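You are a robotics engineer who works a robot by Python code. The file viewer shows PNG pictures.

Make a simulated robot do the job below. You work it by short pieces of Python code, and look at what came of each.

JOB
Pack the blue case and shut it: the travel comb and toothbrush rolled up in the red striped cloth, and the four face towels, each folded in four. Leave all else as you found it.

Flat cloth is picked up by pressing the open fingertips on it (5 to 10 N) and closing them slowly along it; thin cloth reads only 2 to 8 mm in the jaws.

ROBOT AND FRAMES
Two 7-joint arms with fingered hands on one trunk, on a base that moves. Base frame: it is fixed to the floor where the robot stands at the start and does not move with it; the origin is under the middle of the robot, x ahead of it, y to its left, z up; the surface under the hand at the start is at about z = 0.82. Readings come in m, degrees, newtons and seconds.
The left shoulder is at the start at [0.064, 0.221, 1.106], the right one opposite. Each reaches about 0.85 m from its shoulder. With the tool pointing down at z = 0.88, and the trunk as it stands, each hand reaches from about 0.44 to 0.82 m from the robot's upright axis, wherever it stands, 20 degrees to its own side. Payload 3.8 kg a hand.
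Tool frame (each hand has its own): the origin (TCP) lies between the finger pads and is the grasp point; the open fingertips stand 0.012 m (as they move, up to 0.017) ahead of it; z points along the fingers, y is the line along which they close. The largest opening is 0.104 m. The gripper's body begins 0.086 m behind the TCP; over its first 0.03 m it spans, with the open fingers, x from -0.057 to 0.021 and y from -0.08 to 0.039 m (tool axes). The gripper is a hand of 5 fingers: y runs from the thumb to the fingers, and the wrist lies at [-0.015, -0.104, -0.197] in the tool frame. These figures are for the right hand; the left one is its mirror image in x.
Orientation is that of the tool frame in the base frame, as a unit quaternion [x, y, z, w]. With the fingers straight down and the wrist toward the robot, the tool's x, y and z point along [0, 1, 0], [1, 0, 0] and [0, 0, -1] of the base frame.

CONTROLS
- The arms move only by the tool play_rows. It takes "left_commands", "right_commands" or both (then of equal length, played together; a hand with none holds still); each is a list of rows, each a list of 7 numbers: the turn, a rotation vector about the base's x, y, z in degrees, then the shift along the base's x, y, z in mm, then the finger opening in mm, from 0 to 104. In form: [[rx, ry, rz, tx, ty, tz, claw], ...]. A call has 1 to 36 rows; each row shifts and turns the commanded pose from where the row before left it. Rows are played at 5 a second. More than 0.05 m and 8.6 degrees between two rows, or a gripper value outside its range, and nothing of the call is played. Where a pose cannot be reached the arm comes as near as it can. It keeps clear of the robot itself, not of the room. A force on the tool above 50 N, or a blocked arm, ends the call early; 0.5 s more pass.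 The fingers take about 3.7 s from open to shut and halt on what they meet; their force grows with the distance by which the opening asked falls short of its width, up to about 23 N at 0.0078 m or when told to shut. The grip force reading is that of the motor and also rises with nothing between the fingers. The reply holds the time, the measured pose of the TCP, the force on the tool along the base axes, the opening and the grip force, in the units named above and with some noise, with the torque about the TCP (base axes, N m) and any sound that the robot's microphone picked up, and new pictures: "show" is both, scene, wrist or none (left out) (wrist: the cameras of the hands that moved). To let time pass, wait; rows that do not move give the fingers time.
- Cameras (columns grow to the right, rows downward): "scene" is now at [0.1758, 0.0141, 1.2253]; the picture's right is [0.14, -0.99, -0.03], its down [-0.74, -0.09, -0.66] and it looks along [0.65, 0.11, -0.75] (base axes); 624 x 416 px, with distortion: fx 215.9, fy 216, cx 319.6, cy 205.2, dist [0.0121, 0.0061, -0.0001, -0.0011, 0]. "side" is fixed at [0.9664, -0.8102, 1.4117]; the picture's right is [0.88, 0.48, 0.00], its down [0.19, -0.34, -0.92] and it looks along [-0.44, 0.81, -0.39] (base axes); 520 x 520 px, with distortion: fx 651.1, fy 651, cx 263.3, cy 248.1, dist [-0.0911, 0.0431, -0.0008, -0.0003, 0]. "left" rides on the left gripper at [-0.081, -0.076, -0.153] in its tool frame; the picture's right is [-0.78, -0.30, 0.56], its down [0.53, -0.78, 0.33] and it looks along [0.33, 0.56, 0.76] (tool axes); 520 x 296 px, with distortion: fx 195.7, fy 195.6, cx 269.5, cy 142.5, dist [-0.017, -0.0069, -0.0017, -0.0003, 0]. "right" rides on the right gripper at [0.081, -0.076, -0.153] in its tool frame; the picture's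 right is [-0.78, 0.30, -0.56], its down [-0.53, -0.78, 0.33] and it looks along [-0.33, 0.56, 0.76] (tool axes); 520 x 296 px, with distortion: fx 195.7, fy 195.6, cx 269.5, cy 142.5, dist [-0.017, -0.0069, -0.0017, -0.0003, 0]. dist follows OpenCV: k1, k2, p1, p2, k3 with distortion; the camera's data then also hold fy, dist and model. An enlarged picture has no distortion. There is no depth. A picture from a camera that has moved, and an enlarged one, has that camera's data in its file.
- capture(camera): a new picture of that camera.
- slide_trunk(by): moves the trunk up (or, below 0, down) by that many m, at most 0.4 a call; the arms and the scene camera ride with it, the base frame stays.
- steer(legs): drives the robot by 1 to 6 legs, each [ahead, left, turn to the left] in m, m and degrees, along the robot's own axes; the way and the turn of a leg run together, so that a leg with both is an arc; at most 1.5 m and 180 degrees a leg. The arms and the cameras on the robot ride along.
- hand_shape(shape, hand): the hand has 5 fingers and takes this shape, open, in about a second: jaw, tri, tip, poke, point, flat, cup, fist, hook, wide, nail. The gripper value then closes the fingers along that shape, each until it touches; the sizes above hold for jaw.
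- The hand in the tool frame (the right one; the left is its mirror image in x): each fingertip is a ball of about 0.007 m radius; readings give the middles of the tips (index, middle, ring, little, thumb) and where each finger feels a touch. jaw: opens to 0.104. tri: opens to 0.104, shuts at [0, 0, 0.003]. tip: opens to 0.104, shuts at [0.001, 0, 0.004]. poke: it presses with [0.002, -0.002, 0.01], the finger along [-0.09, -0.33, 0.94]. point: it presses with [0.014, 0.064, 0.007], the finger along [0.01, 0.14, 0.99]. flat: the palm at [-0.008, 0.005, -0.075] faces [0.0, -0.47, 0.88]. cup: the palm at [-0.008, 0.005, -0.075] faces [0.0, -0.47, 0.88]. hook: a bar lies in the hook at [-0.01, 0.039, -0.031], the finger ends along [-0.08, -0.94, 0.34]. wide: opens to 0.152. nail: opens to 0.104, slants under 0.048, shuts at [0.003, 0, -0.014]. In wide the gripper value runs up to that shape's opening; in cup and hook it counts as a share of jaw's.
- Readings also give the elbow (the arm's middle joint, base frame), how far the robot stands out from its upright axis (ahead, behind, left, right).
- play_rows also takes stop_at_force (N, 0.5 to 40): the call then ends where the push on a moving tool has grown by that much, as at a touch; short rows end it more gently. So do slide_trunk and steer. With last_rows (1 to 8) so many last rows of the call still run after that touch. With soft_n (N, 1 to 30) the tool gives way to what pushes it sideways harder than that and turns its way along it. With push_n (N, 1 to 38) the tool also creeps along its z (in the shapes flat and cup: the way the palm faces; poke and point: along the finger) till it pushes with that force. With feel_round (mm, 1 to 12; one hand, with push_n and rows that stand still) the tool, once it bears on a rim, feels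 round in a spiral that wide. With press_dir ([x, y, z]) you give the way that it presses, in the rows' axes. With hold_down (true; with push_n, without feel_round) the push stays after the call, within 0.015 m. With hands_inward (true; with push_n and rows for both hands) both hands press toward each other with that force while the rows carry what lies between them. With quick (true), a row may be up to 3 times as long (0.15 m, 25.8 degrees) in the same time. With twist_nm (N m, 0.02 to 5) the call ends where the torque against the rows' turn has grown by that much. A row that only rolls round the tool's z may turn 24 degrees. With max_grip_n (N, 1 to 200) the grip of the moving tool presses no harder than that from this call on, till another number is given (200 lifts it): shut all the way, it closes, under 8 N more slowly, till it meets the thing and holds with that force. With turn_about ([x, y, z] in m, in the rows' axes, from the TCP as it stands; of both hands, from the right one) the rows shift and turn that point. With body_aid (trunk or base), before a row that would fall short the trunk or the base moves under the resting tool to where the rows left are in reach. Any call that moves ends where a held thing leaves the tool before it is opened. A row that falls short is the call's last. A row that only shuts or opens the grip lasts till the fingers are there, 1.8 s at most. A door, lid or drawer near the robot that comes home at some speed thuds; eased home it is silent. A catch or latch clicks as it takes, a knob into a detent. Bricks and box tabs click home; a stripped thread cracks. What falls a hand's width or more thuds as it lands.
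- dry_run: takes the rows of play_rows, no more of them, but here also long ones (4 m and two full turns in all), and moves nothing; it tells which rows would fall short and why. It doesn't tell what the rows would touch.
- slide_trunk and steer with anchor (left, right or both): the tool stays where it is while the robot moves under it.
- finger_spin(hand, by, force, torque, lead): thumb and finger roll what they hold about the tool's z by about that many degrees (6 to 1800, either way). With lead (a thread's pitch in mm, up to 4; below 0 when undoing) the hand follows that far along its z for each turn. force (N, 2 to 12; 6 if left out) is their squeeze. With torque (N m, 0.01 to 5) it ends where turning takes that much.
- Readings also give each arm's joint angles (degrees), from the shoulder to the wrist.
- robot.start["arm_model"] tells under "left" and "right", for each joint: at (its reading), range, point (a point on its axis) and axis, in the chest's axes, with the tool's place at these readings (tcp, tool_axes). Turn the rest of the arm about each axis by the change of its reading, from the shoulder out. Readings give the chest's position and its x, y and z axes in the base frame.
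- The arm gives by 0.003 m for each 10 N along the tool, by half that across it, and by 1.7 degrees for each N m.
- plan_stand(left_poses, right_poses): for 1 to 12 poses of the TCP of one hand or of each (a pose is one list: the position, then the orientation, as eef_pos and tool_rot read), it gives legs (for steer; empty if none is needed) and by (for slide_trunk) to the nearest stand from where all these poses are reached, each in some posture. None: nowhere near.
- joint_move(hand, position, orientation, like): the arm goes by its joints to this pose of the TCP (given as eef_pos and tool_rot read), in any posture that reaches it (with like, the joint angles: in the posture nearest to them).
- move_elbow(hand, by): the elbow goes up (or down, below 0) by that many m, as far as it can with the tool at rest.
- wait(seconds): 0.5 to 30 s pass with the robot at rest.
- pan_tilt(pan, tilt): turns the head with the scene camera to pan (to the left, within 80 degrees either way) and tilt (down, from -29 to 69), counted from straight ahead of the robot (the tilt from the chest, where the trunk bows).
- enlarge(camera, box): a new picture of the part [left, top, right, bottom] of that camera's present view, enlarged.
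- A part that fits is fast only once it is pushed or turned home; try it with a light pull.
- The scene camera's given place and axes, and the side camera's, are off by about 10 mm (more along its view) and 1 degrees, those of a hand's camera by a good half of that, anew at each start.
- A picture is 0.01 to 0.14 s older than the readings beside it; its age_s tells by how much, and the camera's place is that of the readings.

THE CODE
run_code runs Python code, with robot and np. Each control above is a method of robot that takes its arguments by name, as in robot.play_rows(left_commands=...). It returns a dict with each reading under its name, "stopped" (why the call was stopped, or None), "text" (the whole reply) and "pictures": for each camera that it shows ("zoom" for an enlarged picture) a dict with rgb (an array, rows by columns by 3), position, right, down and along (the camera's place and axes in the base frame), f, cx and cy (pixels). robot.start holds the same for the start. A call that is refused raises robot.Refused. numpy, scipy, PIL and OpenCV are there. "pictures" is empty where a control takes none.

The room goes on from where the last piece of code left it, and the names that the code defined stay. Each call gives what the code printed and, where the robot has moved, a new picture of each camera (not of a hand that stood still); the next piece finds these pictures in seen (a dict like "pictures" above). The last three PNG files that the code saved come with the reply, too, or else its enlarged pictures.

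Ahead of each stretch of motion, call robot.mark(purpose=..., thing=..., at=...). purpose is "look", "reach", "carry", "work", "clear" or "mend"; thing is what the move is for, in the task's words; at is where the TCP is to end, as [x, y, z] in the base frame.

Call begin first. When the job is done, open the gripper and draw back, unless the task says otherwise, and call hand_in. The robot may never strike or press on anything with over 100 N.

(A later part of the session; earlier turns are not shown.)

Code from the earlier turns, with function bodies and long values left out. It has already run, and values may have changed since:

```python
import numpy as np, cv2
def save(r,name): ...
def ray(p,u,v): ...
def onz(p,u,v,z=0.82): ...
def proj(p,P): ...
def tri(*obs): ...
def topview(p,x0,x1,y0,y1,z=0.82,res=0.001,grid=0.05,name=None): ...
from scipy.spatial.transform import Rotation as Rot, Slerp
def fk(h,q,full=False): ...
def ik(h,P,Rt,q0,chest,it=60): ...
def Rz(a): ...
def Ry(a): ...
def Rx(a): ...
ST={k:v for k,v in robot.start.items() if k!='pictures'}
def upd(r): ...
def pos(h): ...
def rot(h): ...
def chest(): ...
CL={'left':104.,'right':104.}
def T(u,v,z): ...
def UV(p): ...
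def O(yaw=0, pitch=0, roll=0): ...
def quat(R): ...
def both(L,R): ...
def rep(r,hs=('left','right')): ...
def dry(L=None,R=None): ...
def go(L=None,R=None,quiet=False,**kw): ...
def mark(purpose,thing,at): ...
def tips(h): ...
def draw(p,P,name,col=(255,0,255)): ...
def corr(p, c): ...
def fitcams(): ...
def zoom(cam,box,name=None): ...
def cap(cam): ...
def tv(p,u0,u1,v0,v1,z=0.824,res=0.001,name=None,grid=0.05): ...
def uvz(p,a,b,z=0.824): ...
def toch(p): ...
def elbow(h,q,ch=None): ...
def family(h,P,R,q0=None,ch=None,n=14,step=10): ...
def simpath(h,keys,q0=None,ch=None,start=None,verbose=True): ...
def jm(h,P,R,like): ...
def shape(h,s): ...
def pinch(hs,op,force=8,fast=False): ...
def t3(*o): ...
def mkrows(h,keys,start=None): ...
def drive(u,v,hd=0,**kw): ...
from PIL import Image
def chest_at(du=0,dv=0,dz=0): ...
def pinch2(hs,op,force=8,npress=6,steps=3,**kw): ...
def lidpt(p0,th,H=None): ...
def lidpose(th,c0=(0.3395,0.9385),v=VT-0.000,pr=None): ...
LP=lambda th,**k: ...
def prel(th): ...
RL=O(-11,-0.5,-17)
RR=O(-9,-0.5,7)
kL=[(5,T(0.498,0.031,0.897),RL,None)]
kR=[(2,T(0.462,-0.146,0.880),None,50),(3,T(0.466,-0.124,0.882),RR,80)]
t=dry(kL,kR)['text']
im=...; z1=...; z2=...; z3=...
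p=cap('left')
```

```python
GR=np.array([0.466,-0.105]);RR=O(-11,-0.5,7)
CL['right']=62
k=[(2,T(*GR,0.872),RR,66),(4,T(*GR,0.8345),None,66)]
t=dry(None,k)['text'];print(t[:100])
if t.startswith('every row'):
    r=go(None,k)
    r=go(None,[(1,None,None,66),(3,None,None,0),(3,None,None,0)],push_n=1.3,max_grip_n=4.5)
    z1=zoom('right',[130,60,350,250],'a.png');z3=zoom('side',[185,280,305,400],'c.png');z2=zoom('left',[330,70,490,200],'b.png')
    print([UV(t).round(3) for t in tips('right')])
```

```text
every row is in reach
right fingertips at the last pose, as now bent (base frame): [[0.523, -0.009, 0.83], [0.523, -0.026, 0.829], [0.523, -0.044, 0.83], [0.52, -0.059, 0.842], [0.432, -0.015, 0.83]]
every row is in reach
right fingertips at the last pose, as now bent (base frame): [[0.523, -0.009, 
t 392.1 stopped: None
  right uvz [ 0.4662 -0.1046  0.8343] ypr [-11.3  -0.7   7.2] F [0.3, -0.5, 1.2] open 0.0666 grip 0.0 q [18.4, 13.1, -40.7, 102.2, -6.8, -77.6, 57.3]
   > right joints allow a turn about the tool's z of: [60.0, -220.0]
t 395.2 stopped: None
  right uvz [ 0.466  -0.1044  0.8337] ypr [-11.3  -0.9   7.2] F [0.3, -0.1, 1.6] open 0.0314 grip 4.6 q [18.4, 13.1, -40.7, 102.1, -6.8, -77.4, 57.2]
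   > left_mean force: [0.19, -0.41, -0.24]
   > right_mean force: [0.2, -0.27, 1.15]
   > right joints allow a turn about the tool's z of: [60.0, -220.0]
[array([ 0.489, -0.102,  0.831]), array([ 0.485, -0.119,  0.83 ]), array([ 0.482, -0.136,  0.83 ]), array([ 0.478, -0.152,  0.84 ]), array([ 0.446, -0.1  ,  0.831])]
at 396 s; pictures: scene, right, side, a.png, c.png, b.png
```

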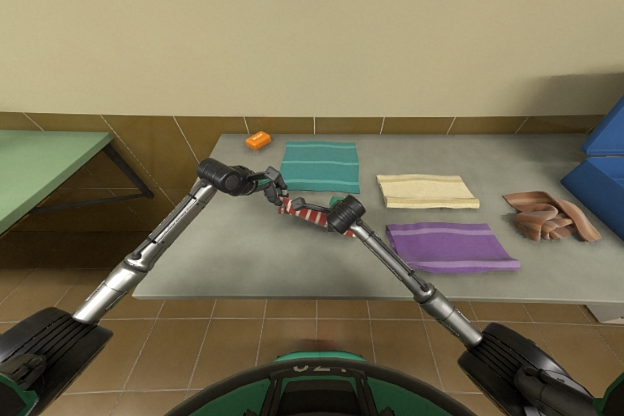

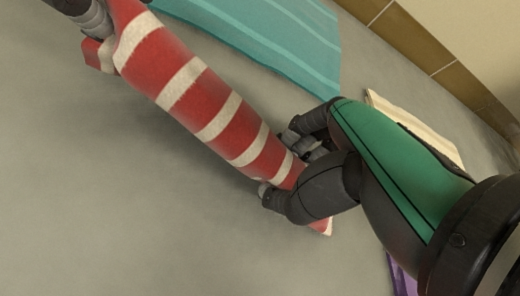

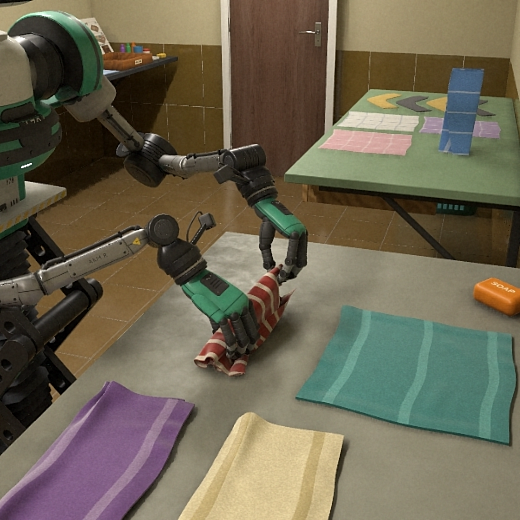

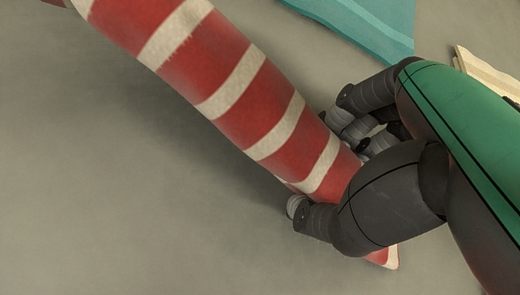

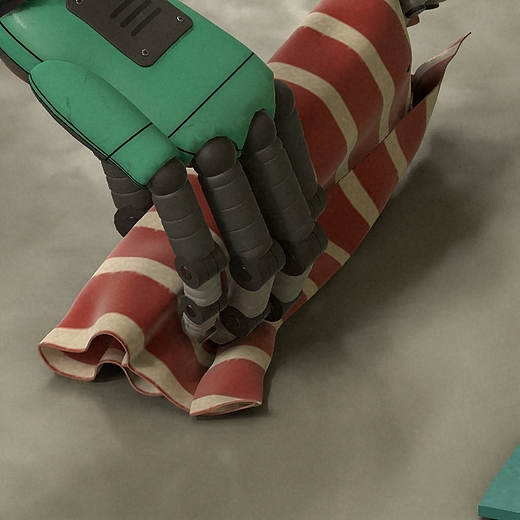

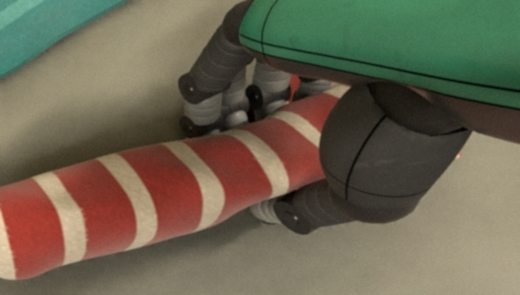

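```python
mark('carry','red striped cloth roll',T(0.58,-1.18,0.845))
RL=O(-11,-0.5,-23);RR=O(-11,-0.5,4)
kL=[(6,T(0.497,0.032,0.912),RL,None)];kR=[(6,T(0.466,-0.108,0.888),RR,None)]
t=dry(kL,kR)['text'];print(t[:100])
if t.startswith('every row'):
    r=go(kL,kR)
    z1=zoom('right',[80,0,360,270],'a.png');z3=zoom('side',[180,260,320,400],'c.png');z2=zoom('scene',[265,165,375,238],'b.png')
    Image.fromarray(z3['rgb']).resize((1040,1040),Image.BICUBIC).save('c.png');Image.fromarray(z1['rgb']).save('a.png');Image.fromarray(z2['rgb']).save('b.png')
    print([UV(t).round(3) for t in tips('right')])
```

```text
every row is in reach
left fingertips at the last pose, as now bent (base frame): [[0.491, 0.117, 0.911], [0.492, 0.133, 0.905], [0.487, 0.15, 0.901], [0.488, 0.168, 0.906], [0.474, 0.123, 0.91]]
right fingertips at the last pose, as now bent (base frame): [[0.498, -0.013, 0.885], [0.499, -0.03, 0.883], [0.496, -0.047, 0.885], [0.498, -0.062, 0.896], [0.461, -0.018, 0.885]]
every row is in reach
left fingertips at the last pose, as now bent (base frame): [[0.491, 0.117, 0.
t 397.5 stopped: None
  left uvz [0.4969 0.0322 0.912 ] ypr [-11.   -0.7 -23.2] F [0.4, -0.5, -0.1] open 0.007 grip 6.5 q [23.3, 31.1, -25.8, 104.5, 43.8, -64.4, 26.8]
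  right uvz [ 0.4657 -0.1084  0.8869] ypr [-10.9  -0.2   4.2] F [-0.5, -0.4, -0.6] open 0.0138 grip 4.3 q [22.4, 11.8, -39.6, 107.1, -5.4, -88.2, 52.9]
   > left joints allow a turn about the tool's z of: [150.0, -80.0]
   > right joints allow a turn about the tool's z of: [60.0, -230.0]
[array([ 0.479, -0.105,  0.884]), array([ 0.476, -0.122,  0.882]), array([ 0.471, -0.136,  0.886]), array([ 0.468, -0.154,  0.896]), array([ 0.455, -0.105,  0.885])]
at 398 s; pictures: scene, right, left, side, c.png, a.png, b.png
```

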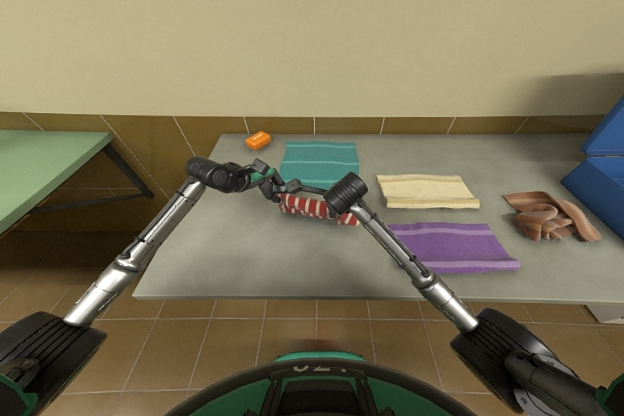

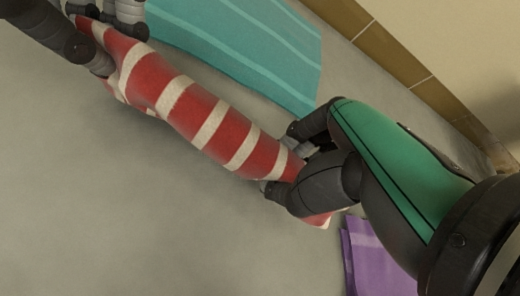

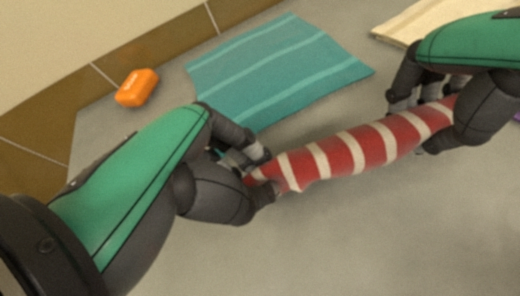

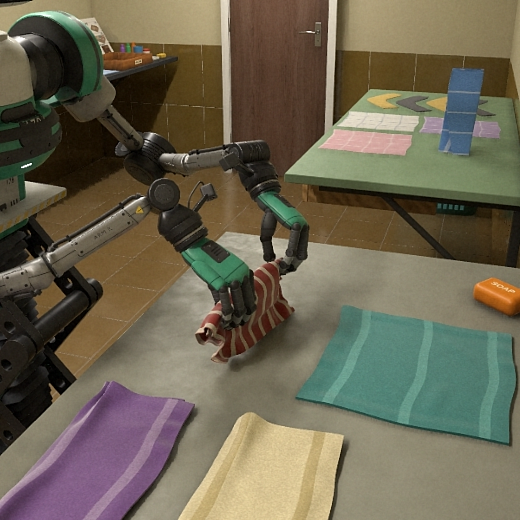

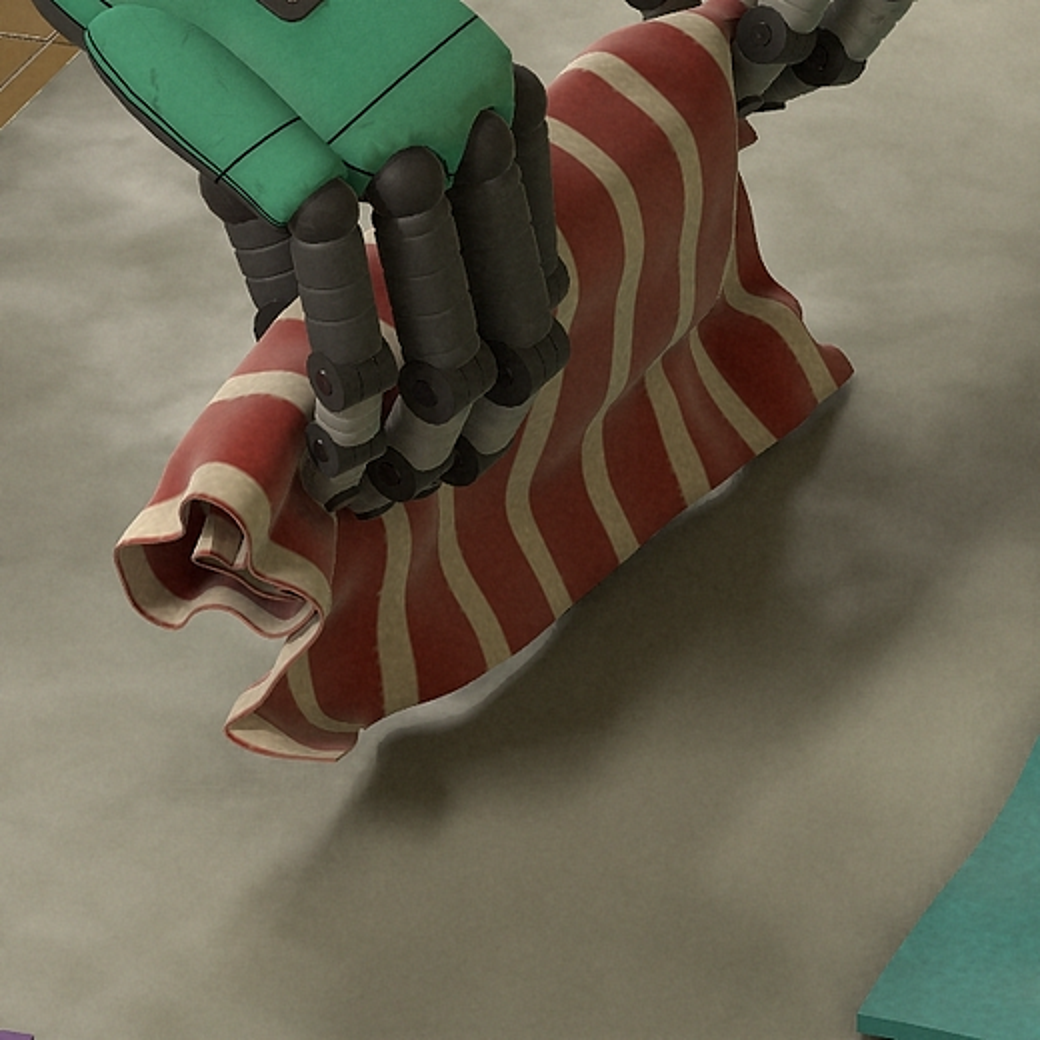

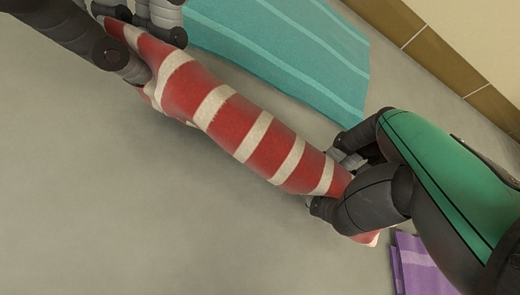

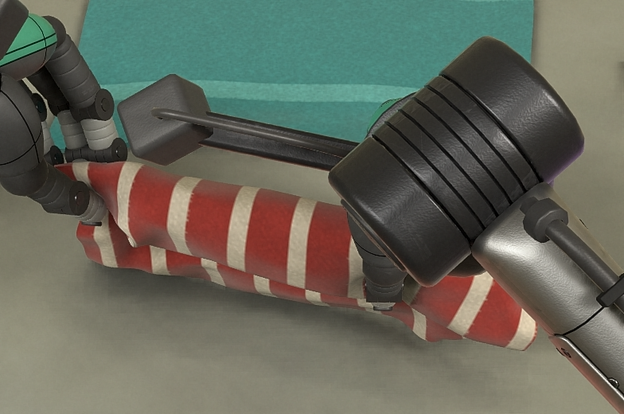

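```python
RL=O(1,0,-23);RR=O(1,0,4)
kL=[(5,T(0.478,0.033,0.985),O(-4,-0.3,-23),None),(4,T(0.462,0.034,1.040),RL,None)]
kR=[(5,T(0.464,-0.1095,0.962),O(-4,-0.1,4),None),(4,T(0.462,-0.1095,1.020),RR,None)]
t=dry(kL,kR)['text'];print(t[:100]);simpath('left',kL);simpath('right',kR)
if t.startswith('every row'):
    r=go(kL,kR)
    z1=zoom('right',[80,0,360,270],'a.png');z3=zoom('side',[150,170,320,340],'c.png');z2=zoom('scene',[255,110,405,210],'b.png')
```

```text
every row is in reach
left fingertips at the last pose, as now bent (base frame): [[0.458, 0.113, 1.039], [0.456, 0.13, 1.033], [0.447, 0.146, 1.029], [0.444, 0.164, 1.035], [0.44, 0.117, 1.038]]
right fingertips at the last pose, as now bent (base frame): [[0.482, -0.013, 1.018], [0.486, -0.03, 1.015], [0.487, -0.047, 1.017], [0.494, -0.062, 1.029], [0.465, -0.023, 1.017]]
every row is in reach
left fingertips at the last pose, as now bent (base frame): [[0.458, 0.113, 1.
left max err 0.0002 lowest elbow 1.012 [ 29.  32. -21. 124.  38. -87.  49.] [0.1469 0.2947 1.0274]
right max err 0.0002 lowest elbow 0.979 [  34.   10.  -34.  117.    9. -104.   39.] [ 0.1867 -0.3294  1.0077]
t 403.2 stopped: None
  left uvz [0.4621 0.0338 1.0403] ypr [  0.8   0.1 -23.1] F [0.7, -0.1, 0.0] open 0.007 grip 6.8 q [29.2, 31.8, -21.3, 123.7, 38.3, -87.2, 48.9]
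  right uvz [ 0.4622 -0.1094  1.0203] ypr [1.2 0.  3.8] F [0.1, -0.6, -0.2] open 0.0061 grip 4.8 q [36.7, 13.4, -35.9, 116.7, 11.9, -103.5, 42.0]
   > left joints allow a turn about the tool's z of: [210.0, -120.0]
   > right joints allow a turn about the tool's z of: [20.0, -220.0]
at 404 s; pictures: scene, right, left, side, a.png, c.png, b.png
```

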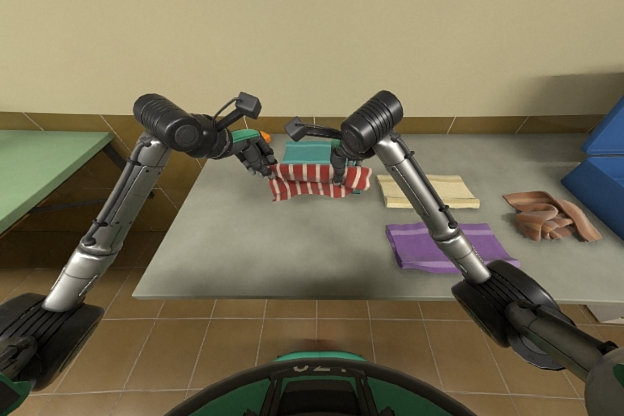

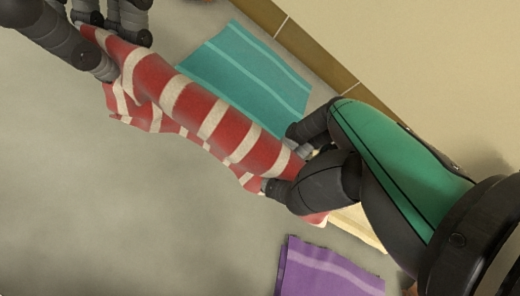

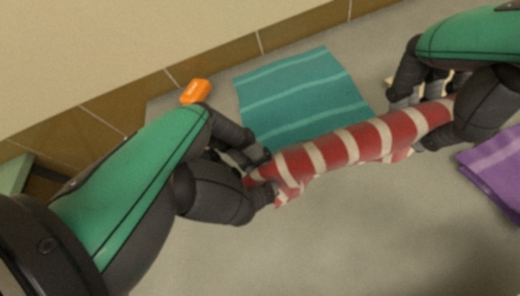

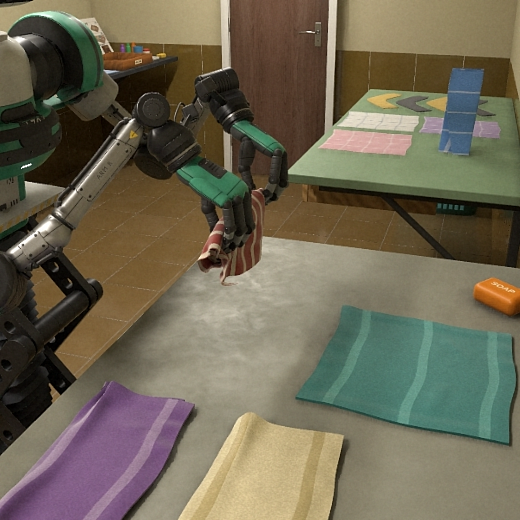

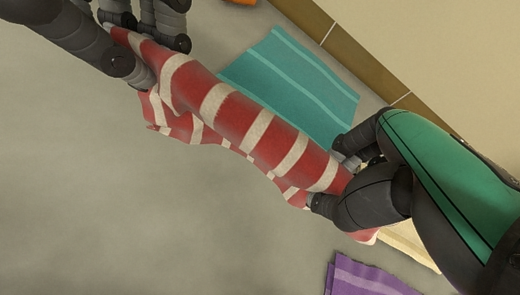

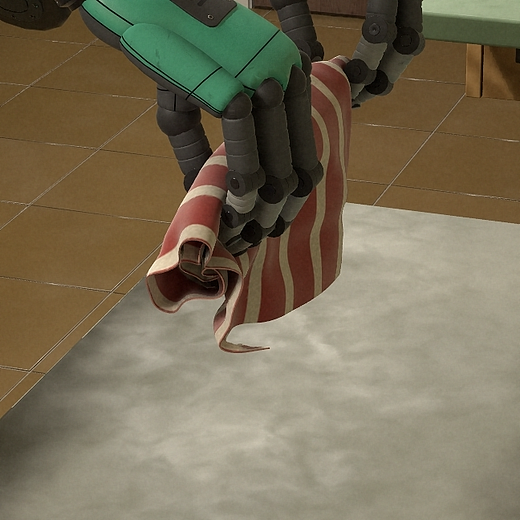

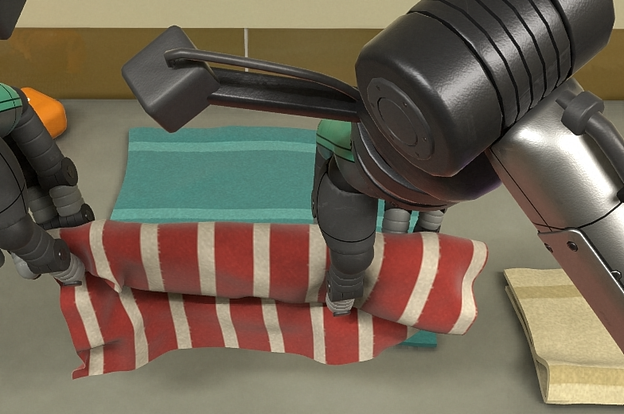

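```python
drive(-0.005,-1.135,0)
p=cap('scene');tv(p,0.28,0.78,-1.42,-0.85,z=0.927,res=0.0007,name='a.png')
z1=zoom('scene',[230,110,410,230],'b.png');z2=zoom('left',[60,0,520,290],'c.png')
```

```text
t 434.6 stopped: None
  left uvz [ 0.477  -1.0362  1.0398] ypr [  1.1   0.  -23. ] F [0.1, -0.5, 0.0] open 0.007 grip 6.8 q [29.3, 31.8, -21.3, 123.7, 38.4, -87.2, 48.8]
  right uvz [ 0.4783 -1.1792  1.0204] ypr [1.6 0.1 3.9] F [-0.8, -0.1, -0.2] open 0.0061 grip 4.5 q [36.7, 13.4, -35.9, 116.7, 11.9, -103.5, 42.0]
   > right_touch: [-, -, -, -, [0.0007, -0.0022, 0.0014]]
robot uv [ 0.0055 -1.1431] hd 0.8 [0.53, 0.36, 0.44, 0.35]
at 435 s; pictures: scene, right, left, side, a.png, b.png, c.png
```

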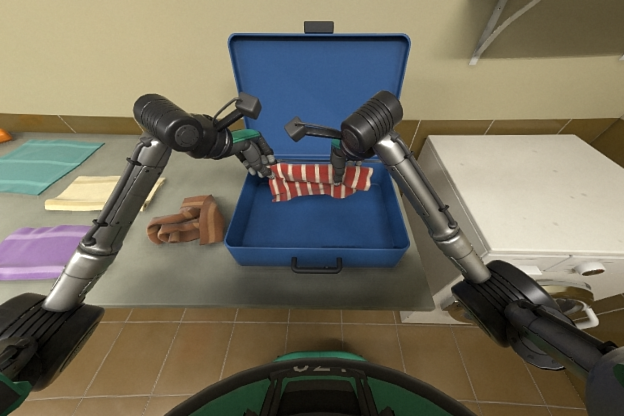

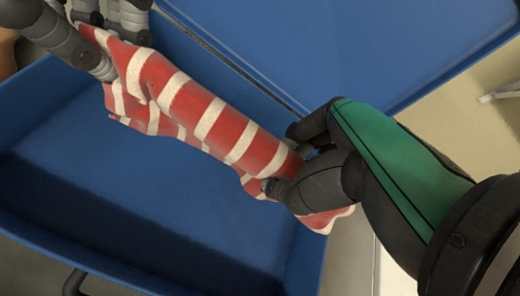

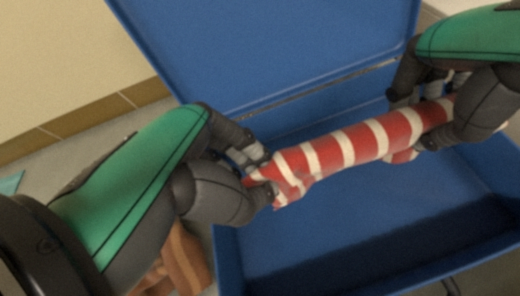

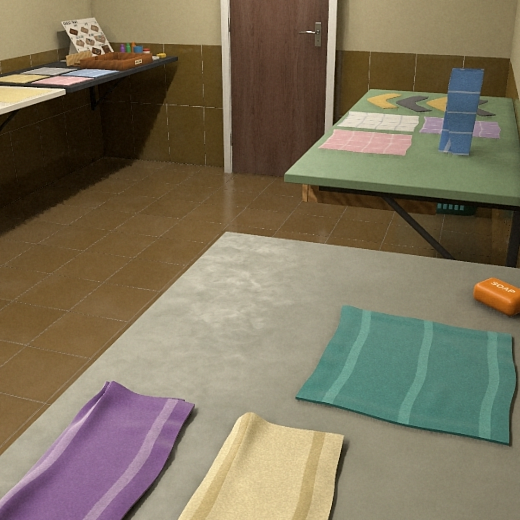

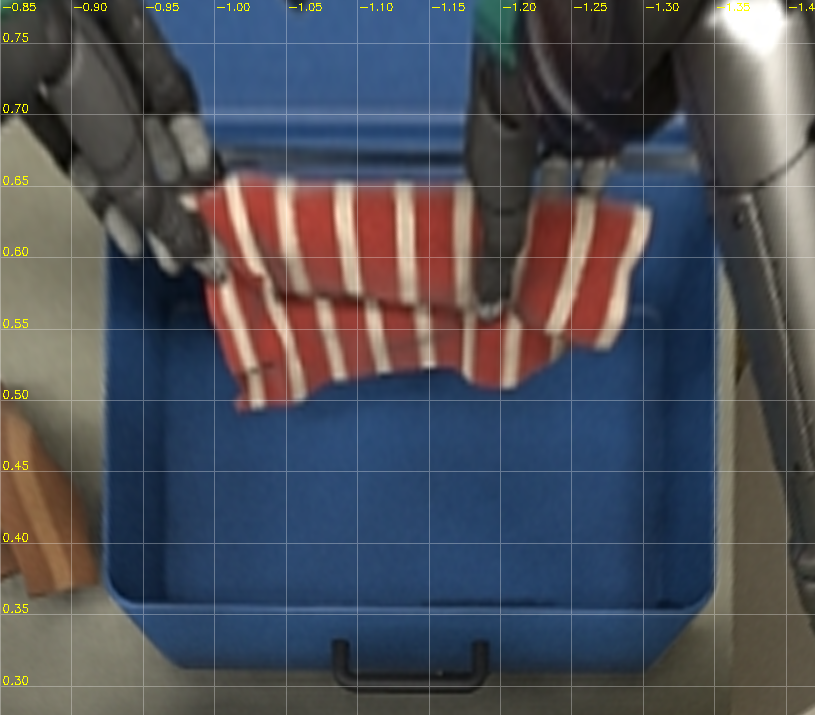

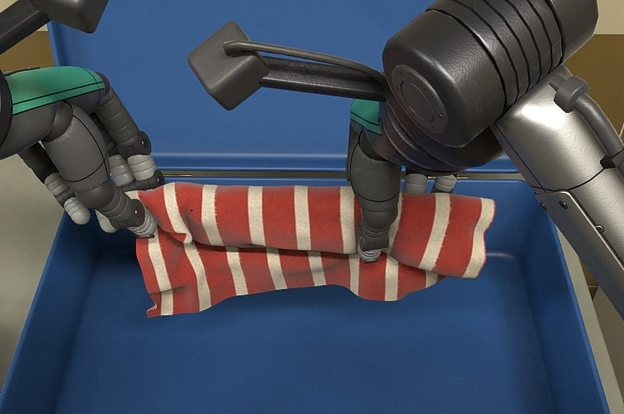

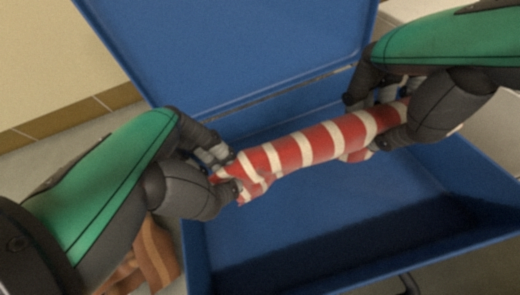

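```python
vl,vr=-1.050,-1.193
kL=[(5,T(0.468,vl+0.004,0.950),O(0,2,-23),None),(3,T(0.470,vl,0.913),O(0,6,-23),None),(5,T(0.530,vl,0.886),O(0,9,-22),None),(5,T(0.585,vl,0.866),O(0,10,-22),None)]
kR=[(5,T(0.468,vr+0.004,0.932),O(0,2,4),None),(3,T(0.470,vr,0.897),O(0,6,4),None),(5,T(0.530,vr,0.872),O(0,9,4),None),(5,T(0.585,vr,0.854),O(0,10,4),None)]
t=dry(kL,kR)['text'];print(t[:100]);simpath('left',kL);simpath('right',kR)
if t.startswith('every row'):
    r=go(kL,kR)
    z1=zoom('right',[80,0,360,270],'a.png');z3=zoom('left',[200,60,500,260],'c.png');z2=zoom('scene',[255,160,385,246],'b.png')
```

```text
every row is in reach
left fingertips at the last pose, as now bent (base frame): [[0.781, -0.928, 0.864], [0.778, -0.911, 0.858], [0.769, -0.895, 0.855], [0.768, -0.877, 0.861], [0.763, -0.924, 0.866]]
right fingertips at the last pose, as now bent (base frame): [[0.806, -1.054, 0.85], [0.808, -1.071, 0.848], [0.809, -1.087, 0.85], [0.816, -1.102, 0.861], [0.788, -1.064, 0.853]]
every row is in reach
left fingertips at the last pose, as now bent (base frame): [[0.781, -0.928, 0
left max err 0.0003 lowest elbow 1.001 [ 38.  19. -31.  77.  37. -67.  32.] [ 0.207  -0.8443  1.0258]
right max err 0.0003 lowest elbow 0.989 [ 42.   8. -36.  73.  16. -76.  35.] [ 0.2333 -1.3868  1.0289]
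t 442.5 stopped: None
  left uvz [ 0.5854 -1.0496  0.8659] ypr [ -0.   10.3 -22.1] F [0.1, -0.7, 0.0] open 0.007 grip 7.0 q [38.0, 18.1, -30.8, 77.1, 37.3, -67.3, 31.9]
  right uvz [ 0.5852 -1.1923  0.854 ] ypr [0.1 9.9 4.1] F [0.8, -0.3, 0.0] open 0.0064 grip 4.7 q [43.0, 9.7, -39.4, 72.7, 18.3, -75.6, 36.6]
   > left joints allow a turn about the tool's z of: [70.0, -90.0]
   > right joints allow a turn about the tool's z of: [70.0, -80.0]
at 443 s; pictures: scene, right, left, side, a.png, c.png, b.png
```

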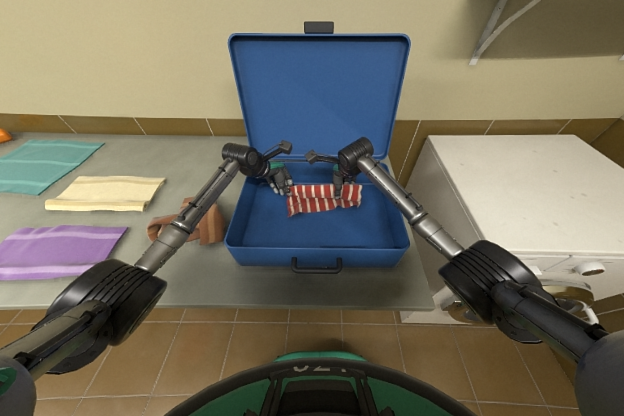

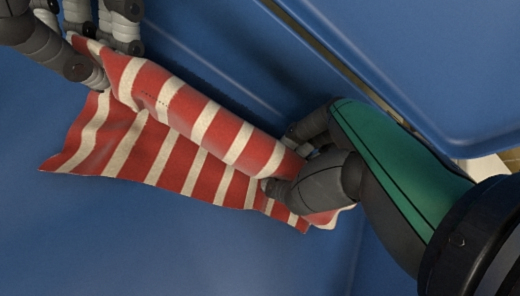

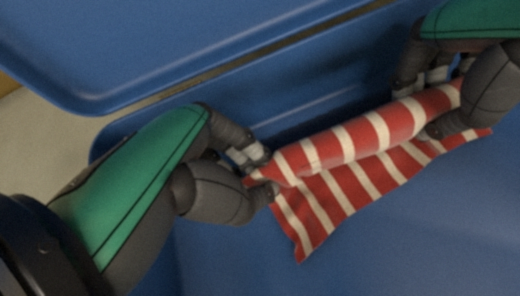

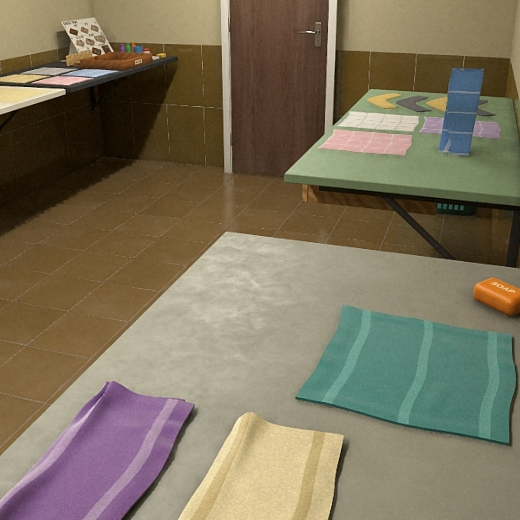

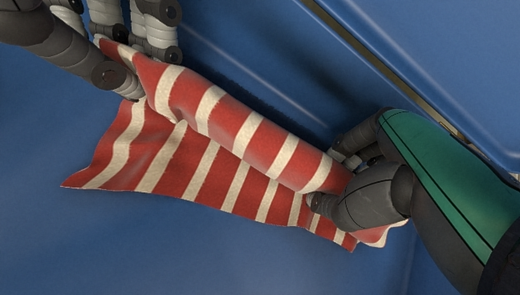

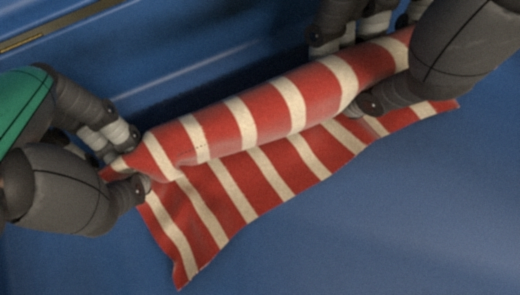

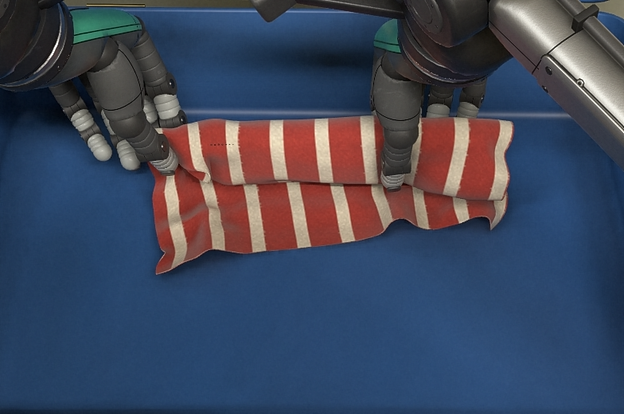

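```python
kL=[(6,T(0.596,vl-0.002,0.858),O(0,-14,-18),None)]
kR=[(6,T(0.603,vr,0.848),O(0,-25,4),None)]
t=dry(kL,kR)['text'];print(t[:100]);simpath('left',kL);simpath('right',kR)
if t.startswith('every row'):
    r=go(kL,kR,stop_at_force=4)
    z1=zoom('right',[20,0,360,270],'a.png');z3=zoom('left',[200,60,500,260],'c.png');z2=zoom('scene',[220,150,420,283],'b.png')
```

```text
every row is in reach
left fingertips at the last pose, as now bent (base frame): [[0.792, -0.928, 0.859], [0.791, -0.91, 0.855], [0.784, -0.894, 0.852], [0.78, -0.877, 0.859], [0.775, -0.924, 0.855]]
right fingertips at the last pose, as now bent (base frame): [[0.824, -1.052, 0.849], [0.829, -1.068, 0.848], [0.83, -1.084, 0.849], [0.828, -1.101, 0.86], [0.808, -1.061, 0.841]]
every row is in reach
left fingertips at the last pose, as now bent (base frame): [[0.792, -0.928, 0
left max err 0.0000 lowest elbow 0.995 [ 26.  21. -32.  88.  17. -45.  37.] [ 0.1546 -0.8327  0.9952]
right max err 0.0000 lowest elbow 0.989 [ 27.  16. -44.  86. -19. -47.  59.] [ 0.1678 -1.4263  0.989 ]
t 447.7 stopped: None
  left uvz [ 0.5955 -1.052   0.8586] ypr [  0.2 -14.4 -17.8] F [0.3, -0.4, 0.1] open 0.007 grip 7.0 q [25.2, 20.7, -31.8, 88.9, 16.0, -44.7, 37.2]
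  right uvz [ 0.6022 -1.1936  0.8476] ypr [  0.  -24.8   4.1] F [-0.6, -0.5, -0.8] open 0.0061 grip 4.6 q [26.2, 16.0, -42.9, 86.5, -19.0, -47.4, 58.5]
   > left joints allow a turn about the tool's z of: [30.0, -140.0]
   > right joints allow a turn about the tool's z of: [70.0, -60.0]
at 448 s; pictures: scene, right, left, side, a.png, c.png, b.png
```

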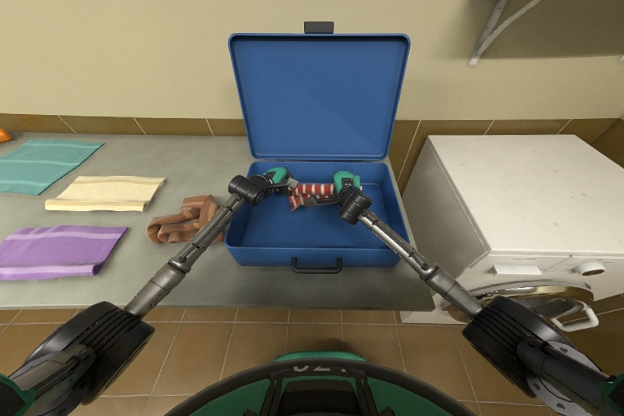

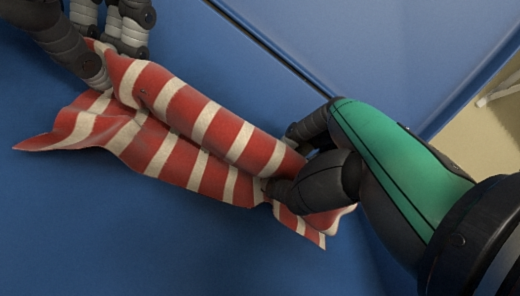

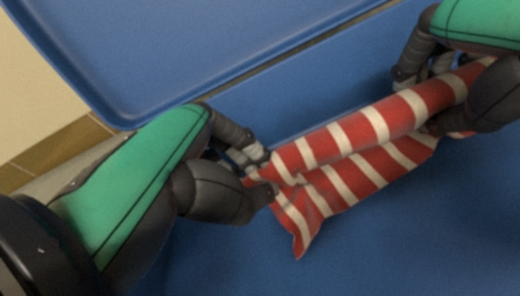

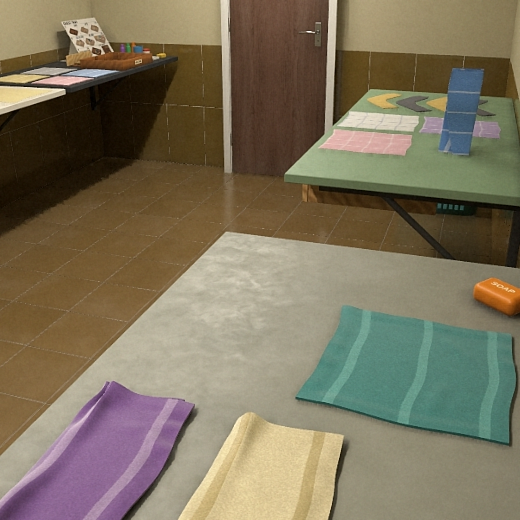

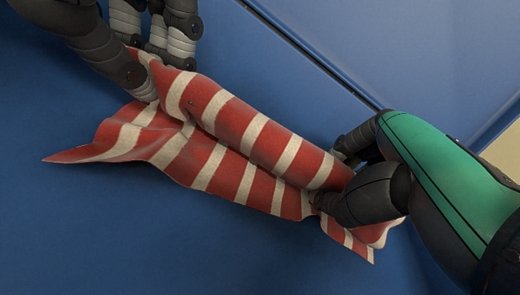

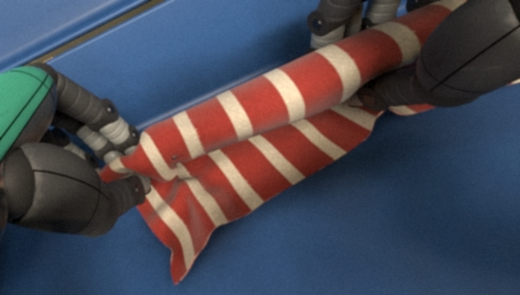

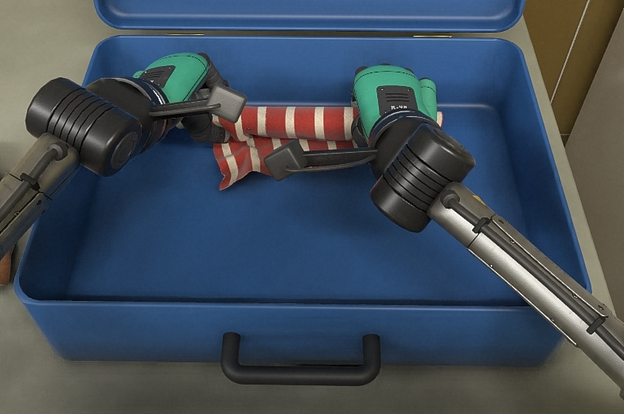

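```python
mark('clear','red striped cloth roll',T(0.56,vr,0.96))
kL=[(2,T(0.590,vl-0.002,0.853),O(0,-14,-17),20),(4,T(0.580,vl-0.002,0.853),O(0,-12,-17),42)]
kR=[(2,T(0.598,vr,0.847),O(0,-23,4),22),(4,T(0.586,vr,0.848),O(0,-15,4),46)]
r=go(kL,kR)
z1=zoom('right',[20,0,360,270],'a.png');z3=zoom('left',[200,60,500,260],'c.png');z2=zoom('scene',[260,165,380,245],'b.png')
```

```text
t 449.7 stopped: None
  left uvz [ 0.5804 -1.0516  0.8525] ypr [  0.1 -12.  -17.3] F [-0.1, -0.7, -0.1] open 0.04 grip 0.1 q [23.8, 21.4, -31.8, 91.1, 16.2, -47.5, 37.7]
  right uvz [ 0.5864 -1.1927  0.8484] ypr [ -0.2 -15.1   3.8] F [-0.1, -0.2, 0.0] open 0.0435 grip 0.0 q [29.4, 16.7, -43.5, 88.5, -5.9, -57.3, 51.6]
   > left joints allow a turn about the tool's z of: [120.0, -140.0]
   > right joints allow a turn about the tool's z of: [110.0, -130.0]
at 450 s; pictures: scene, right, left, side, a.png, c.png, b.png
```

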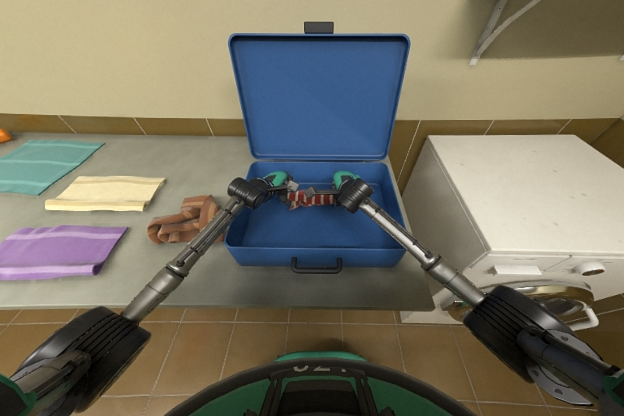

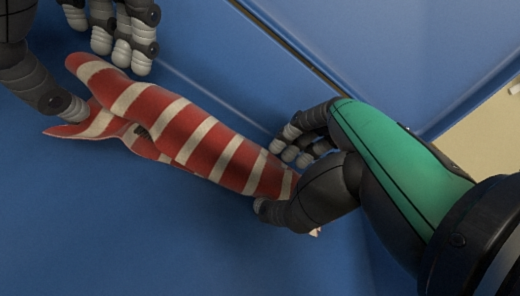

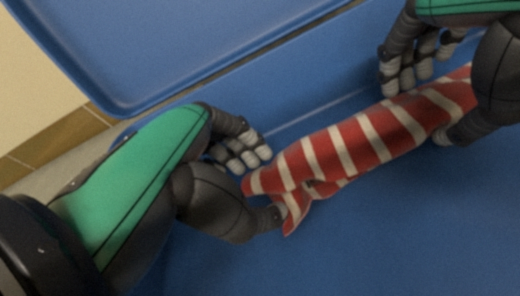

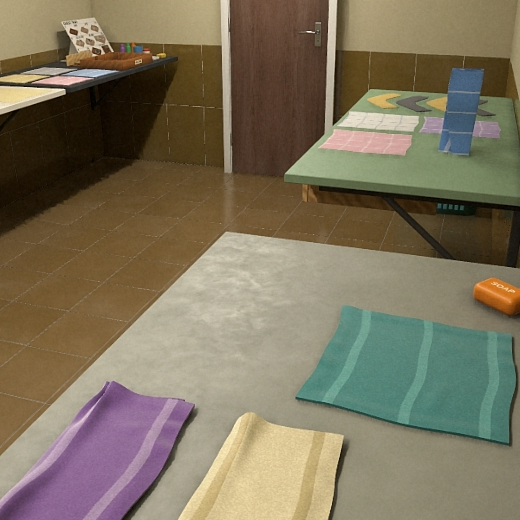

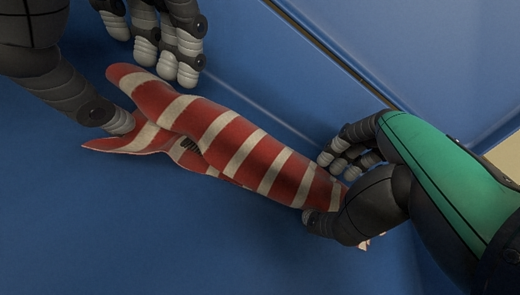

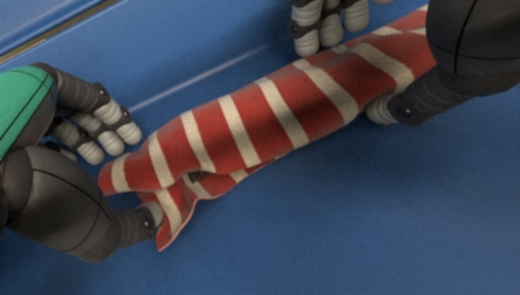

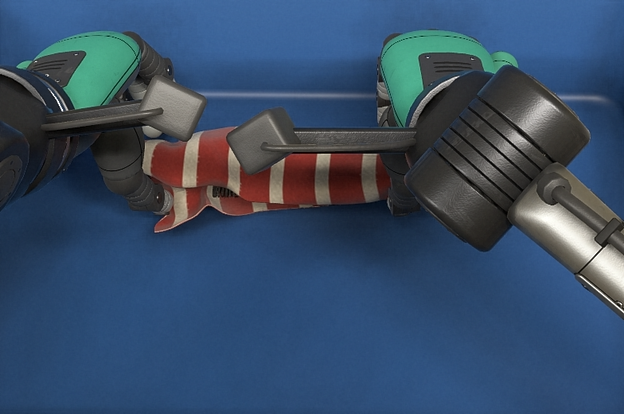

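```python
z1=zoom('right',[90,85,200,180],'a.png');z3=zoom('left',[270,150,360,230],'c.png');z2=zoom('scene',[283,185,333,218],'b.png')
Image.fromarray(z1['rgb']).resize((1040,590),Image.BICUBIC).save('a.png');Image.fromarray(z3['rgb']).resize((1040,590),Image.BICUBIC).save('c.png');Image.fromarray(z2['rgb']).save('b.png')
```

```text
at 453 s; pictures: a.png, c.png, b.png
```

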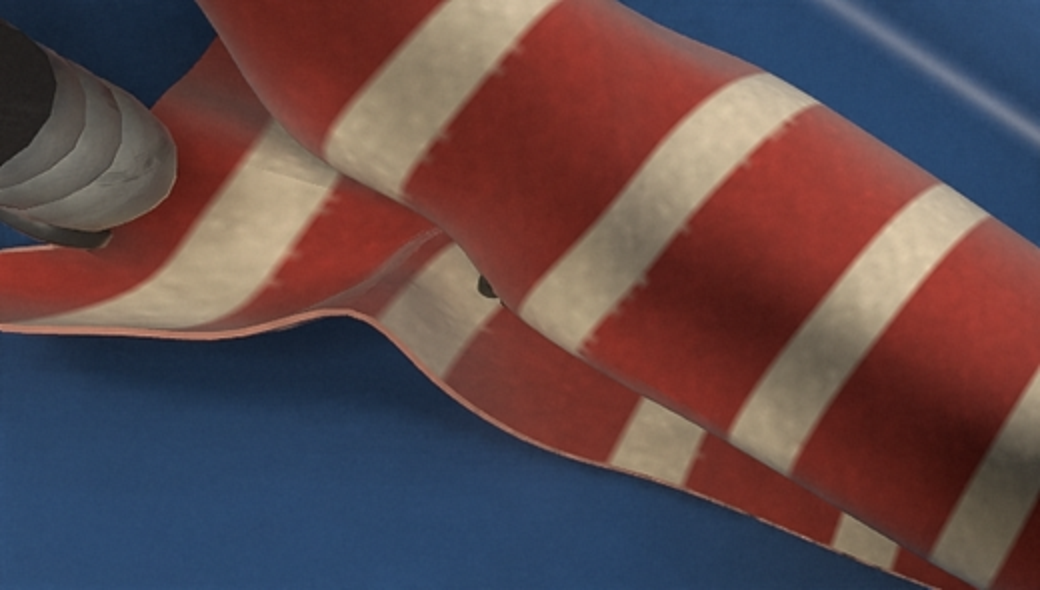

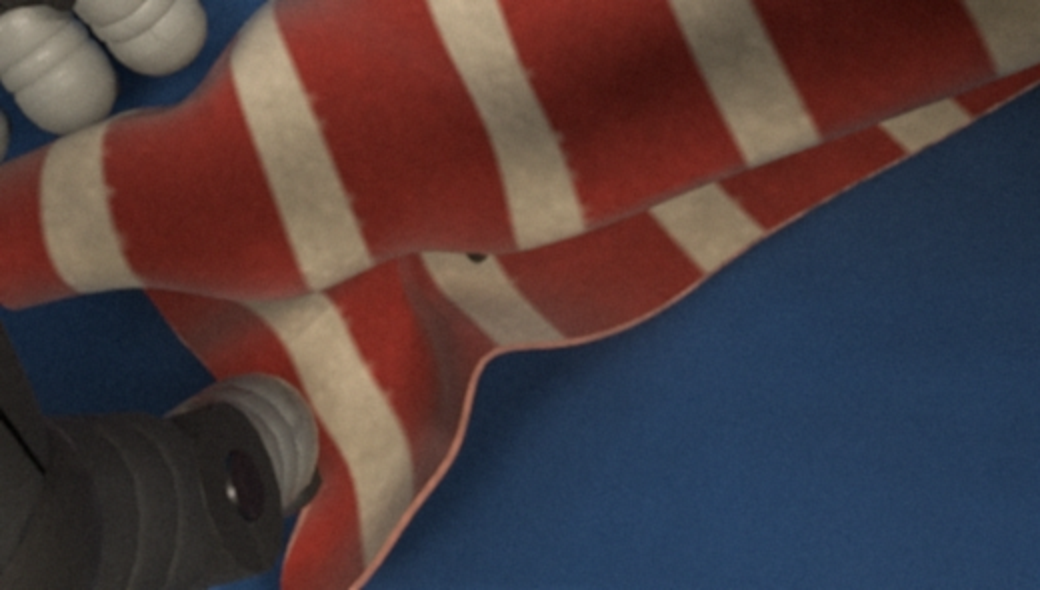

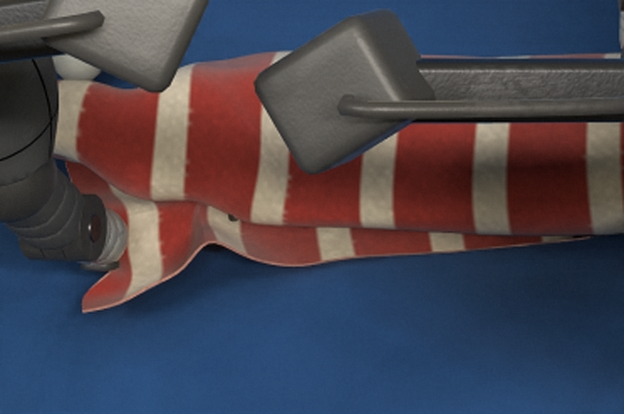

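```python
kL=[(1,None,None,54),(4,T(0.575,-1.048,0.905),O(0,-8,-12),58),(5,T(0.545,-1.01,0.985),O(-22,-4,-4),60),(9,T(0.500,-0.985,1.0),O(-85,-2,0),60)]
kR=[(1,None,None,60),(4,T(0.580,vr-0.002,0.905),O(0,-10,3),62),(5,T(0.545,-1.235,0.985),O(22,-4,1),60),(9,T(0.430,-1.265,1.0),O(85,-2,0),60)]
t=dry(kL,kR)['text'];print(t[:300]);qL=simpath('left',kL);qR=simpath('right',kR)
x,y,hh=ST['robot x, y, heading'];ru=UV([x,y,0]);print(ru)
def simat(h,stand,poses,q0,n=8):
    ch=chest_at(stand[0]-ru[0],stand[1]-ru[1],0);q=np.array(q0,float)
    p,R=fk(h,q)[:2];p=ch[1].T@p+ch[0];R=ch[1].T@R
    for P,Rn in poses:
        em=0
        for s in np.linspace(0,1,n+1)[1:]:
            q,e=ik(h,p*(1-s)+P*s,Slerp([0,1],Rot.from_matrix([R,Rn]))(s).as_matrix(),q,ch);em=max(em,e)
        p,R=P,Rn;print('  ',h,UV(P).round(3),round(em,4),q.round(0),UV(elbow(h,q,ch)).round(2))
    return q
q1=simat('right',(0.05,-0.43),[(T(0.395,-0.428,0.84),O(90,-0.5)),(T(0.42,-0.50,1.10),O(90,0))],qR)
q2=simat('left',(0.05,-0.43),[(T(0.615,-0.432,0.84),O(-90,-0.5)),(T(0.50,-0.33,1.10),O(-90,0))],qL)
simat('right',(0.0,-1.134),[(T(0.43,-1.30,1.10),O(90,0)),(T(0.43,-1.30,0.97),O(90,0)),(T(0.43,-1.16,0.86),O(90,12))],q1)
simat('left',(0.0,-1.134),[(T(0.43,-0.97,1.10),O(-90,0)),(T(0.43,-0.97,0.97),O(-90,0)),(T(0.43,-1.11,0.86),O(-90,12))],q2)
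```

```text
every row is in reach
left fingertips at the last pose, as now bent (base frame): [[0.677, -0.903, 0.997], [0.693, -0.899, 0.997], [0.71, -0.895, 1.002], [0.725, -0.892, 1.014], [0.668, -0.847, 0.997]]
right fingertips at the last pose, as now bent (base frame): [[0.65, -1.133, 0.997], [0.667, -1.131, 0.997], [0.684, -1.13, 1.001], [0.698, -1.126, 1.013], [0.663, -1.193, 0.996]]
every row is in reach
left fingertips at the last pose, as now bent (base frame): [[0.677, -0.903, 0.997], [0.693, -0.899, 0.997], [0.71, -0.895, 1.002], [0.725, -0.892, 1.014], [0.668, -0.847, 0.997]]
right fingertips at the last pose, as now bent (base frame): [[0.65, -1.133, 0.997], [0.667, -1.13
left max err 0.0002 lowest elbow 0.992 [ 48.  36. -30.  89.  84. -91. -53.] [ 0.2143 -0.7635  1.085 ]
right max err 0.0000 lowest elbow 0.996 [ 37.  43. -29. 110.  84. -86. -41.] [ 0.1835 -1.551   1.0716]
[ 0.0055 -1.143   0.    ]
   right [ 0.395 -0.428  0.84 ] 0.0 [ 25.  31. -48. 109.  60. -70. -40.] [ 0.2  -0.78  1.01]
   right [ 0.42 -0.5   1.1 ] 0.0 [ 49.  35. -29. 119.  87. -98. -24.] [ 0.28 -0.8   1.09]
   left [ 0.615 -0.432  0.84 ] 0.0003 [ 59.   2. -44.  37.  73. -72. -76.] [ 0.32 -0.22  1.09]
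   left [ 0.5  -0.33  1.1 ] 0.0001 [  57.   31.  -31.   99.   86. -101.  -38.] [ 0.29 -0.07  1.11]
   right [ 0.43 -1.3   1.1 ] 0.0003 [  50.   41.  -22.  105.   92. -102.  -41.] [ 0.21 -1.54  1.11]
   right [ 0.43 -1.3   0.97] 0.0 [ 34.  43. -25. 104.  84. -90. -53.] [ 0.17 -1.55  1.06]
   right [ 0.43 -1.16  0.86] 0.0 [ 39.  22. -48.  93.  58. -83. -42.] [ 0.21 -1.45  1.03]
   left [ 0.43 -0.97  1.1 ] 0.0001 [  51.   39.  -24.  104.   92. -103.  -42.] [ 0.21 -0.74  1.11]
   left [ 0.43 -0.97  0.97] 0.0 [ 36.  41. -27. 103.  84. -91. -54.] [ 0.16 -0.73  1.06]
   left [ 0.43 -1.11  0.86] 0.0 [ 40.  21. -49.  92.  58. -83. -43.] [ 0.2  -0.83  1.03]
at 456 s; pictures: scene, side
```

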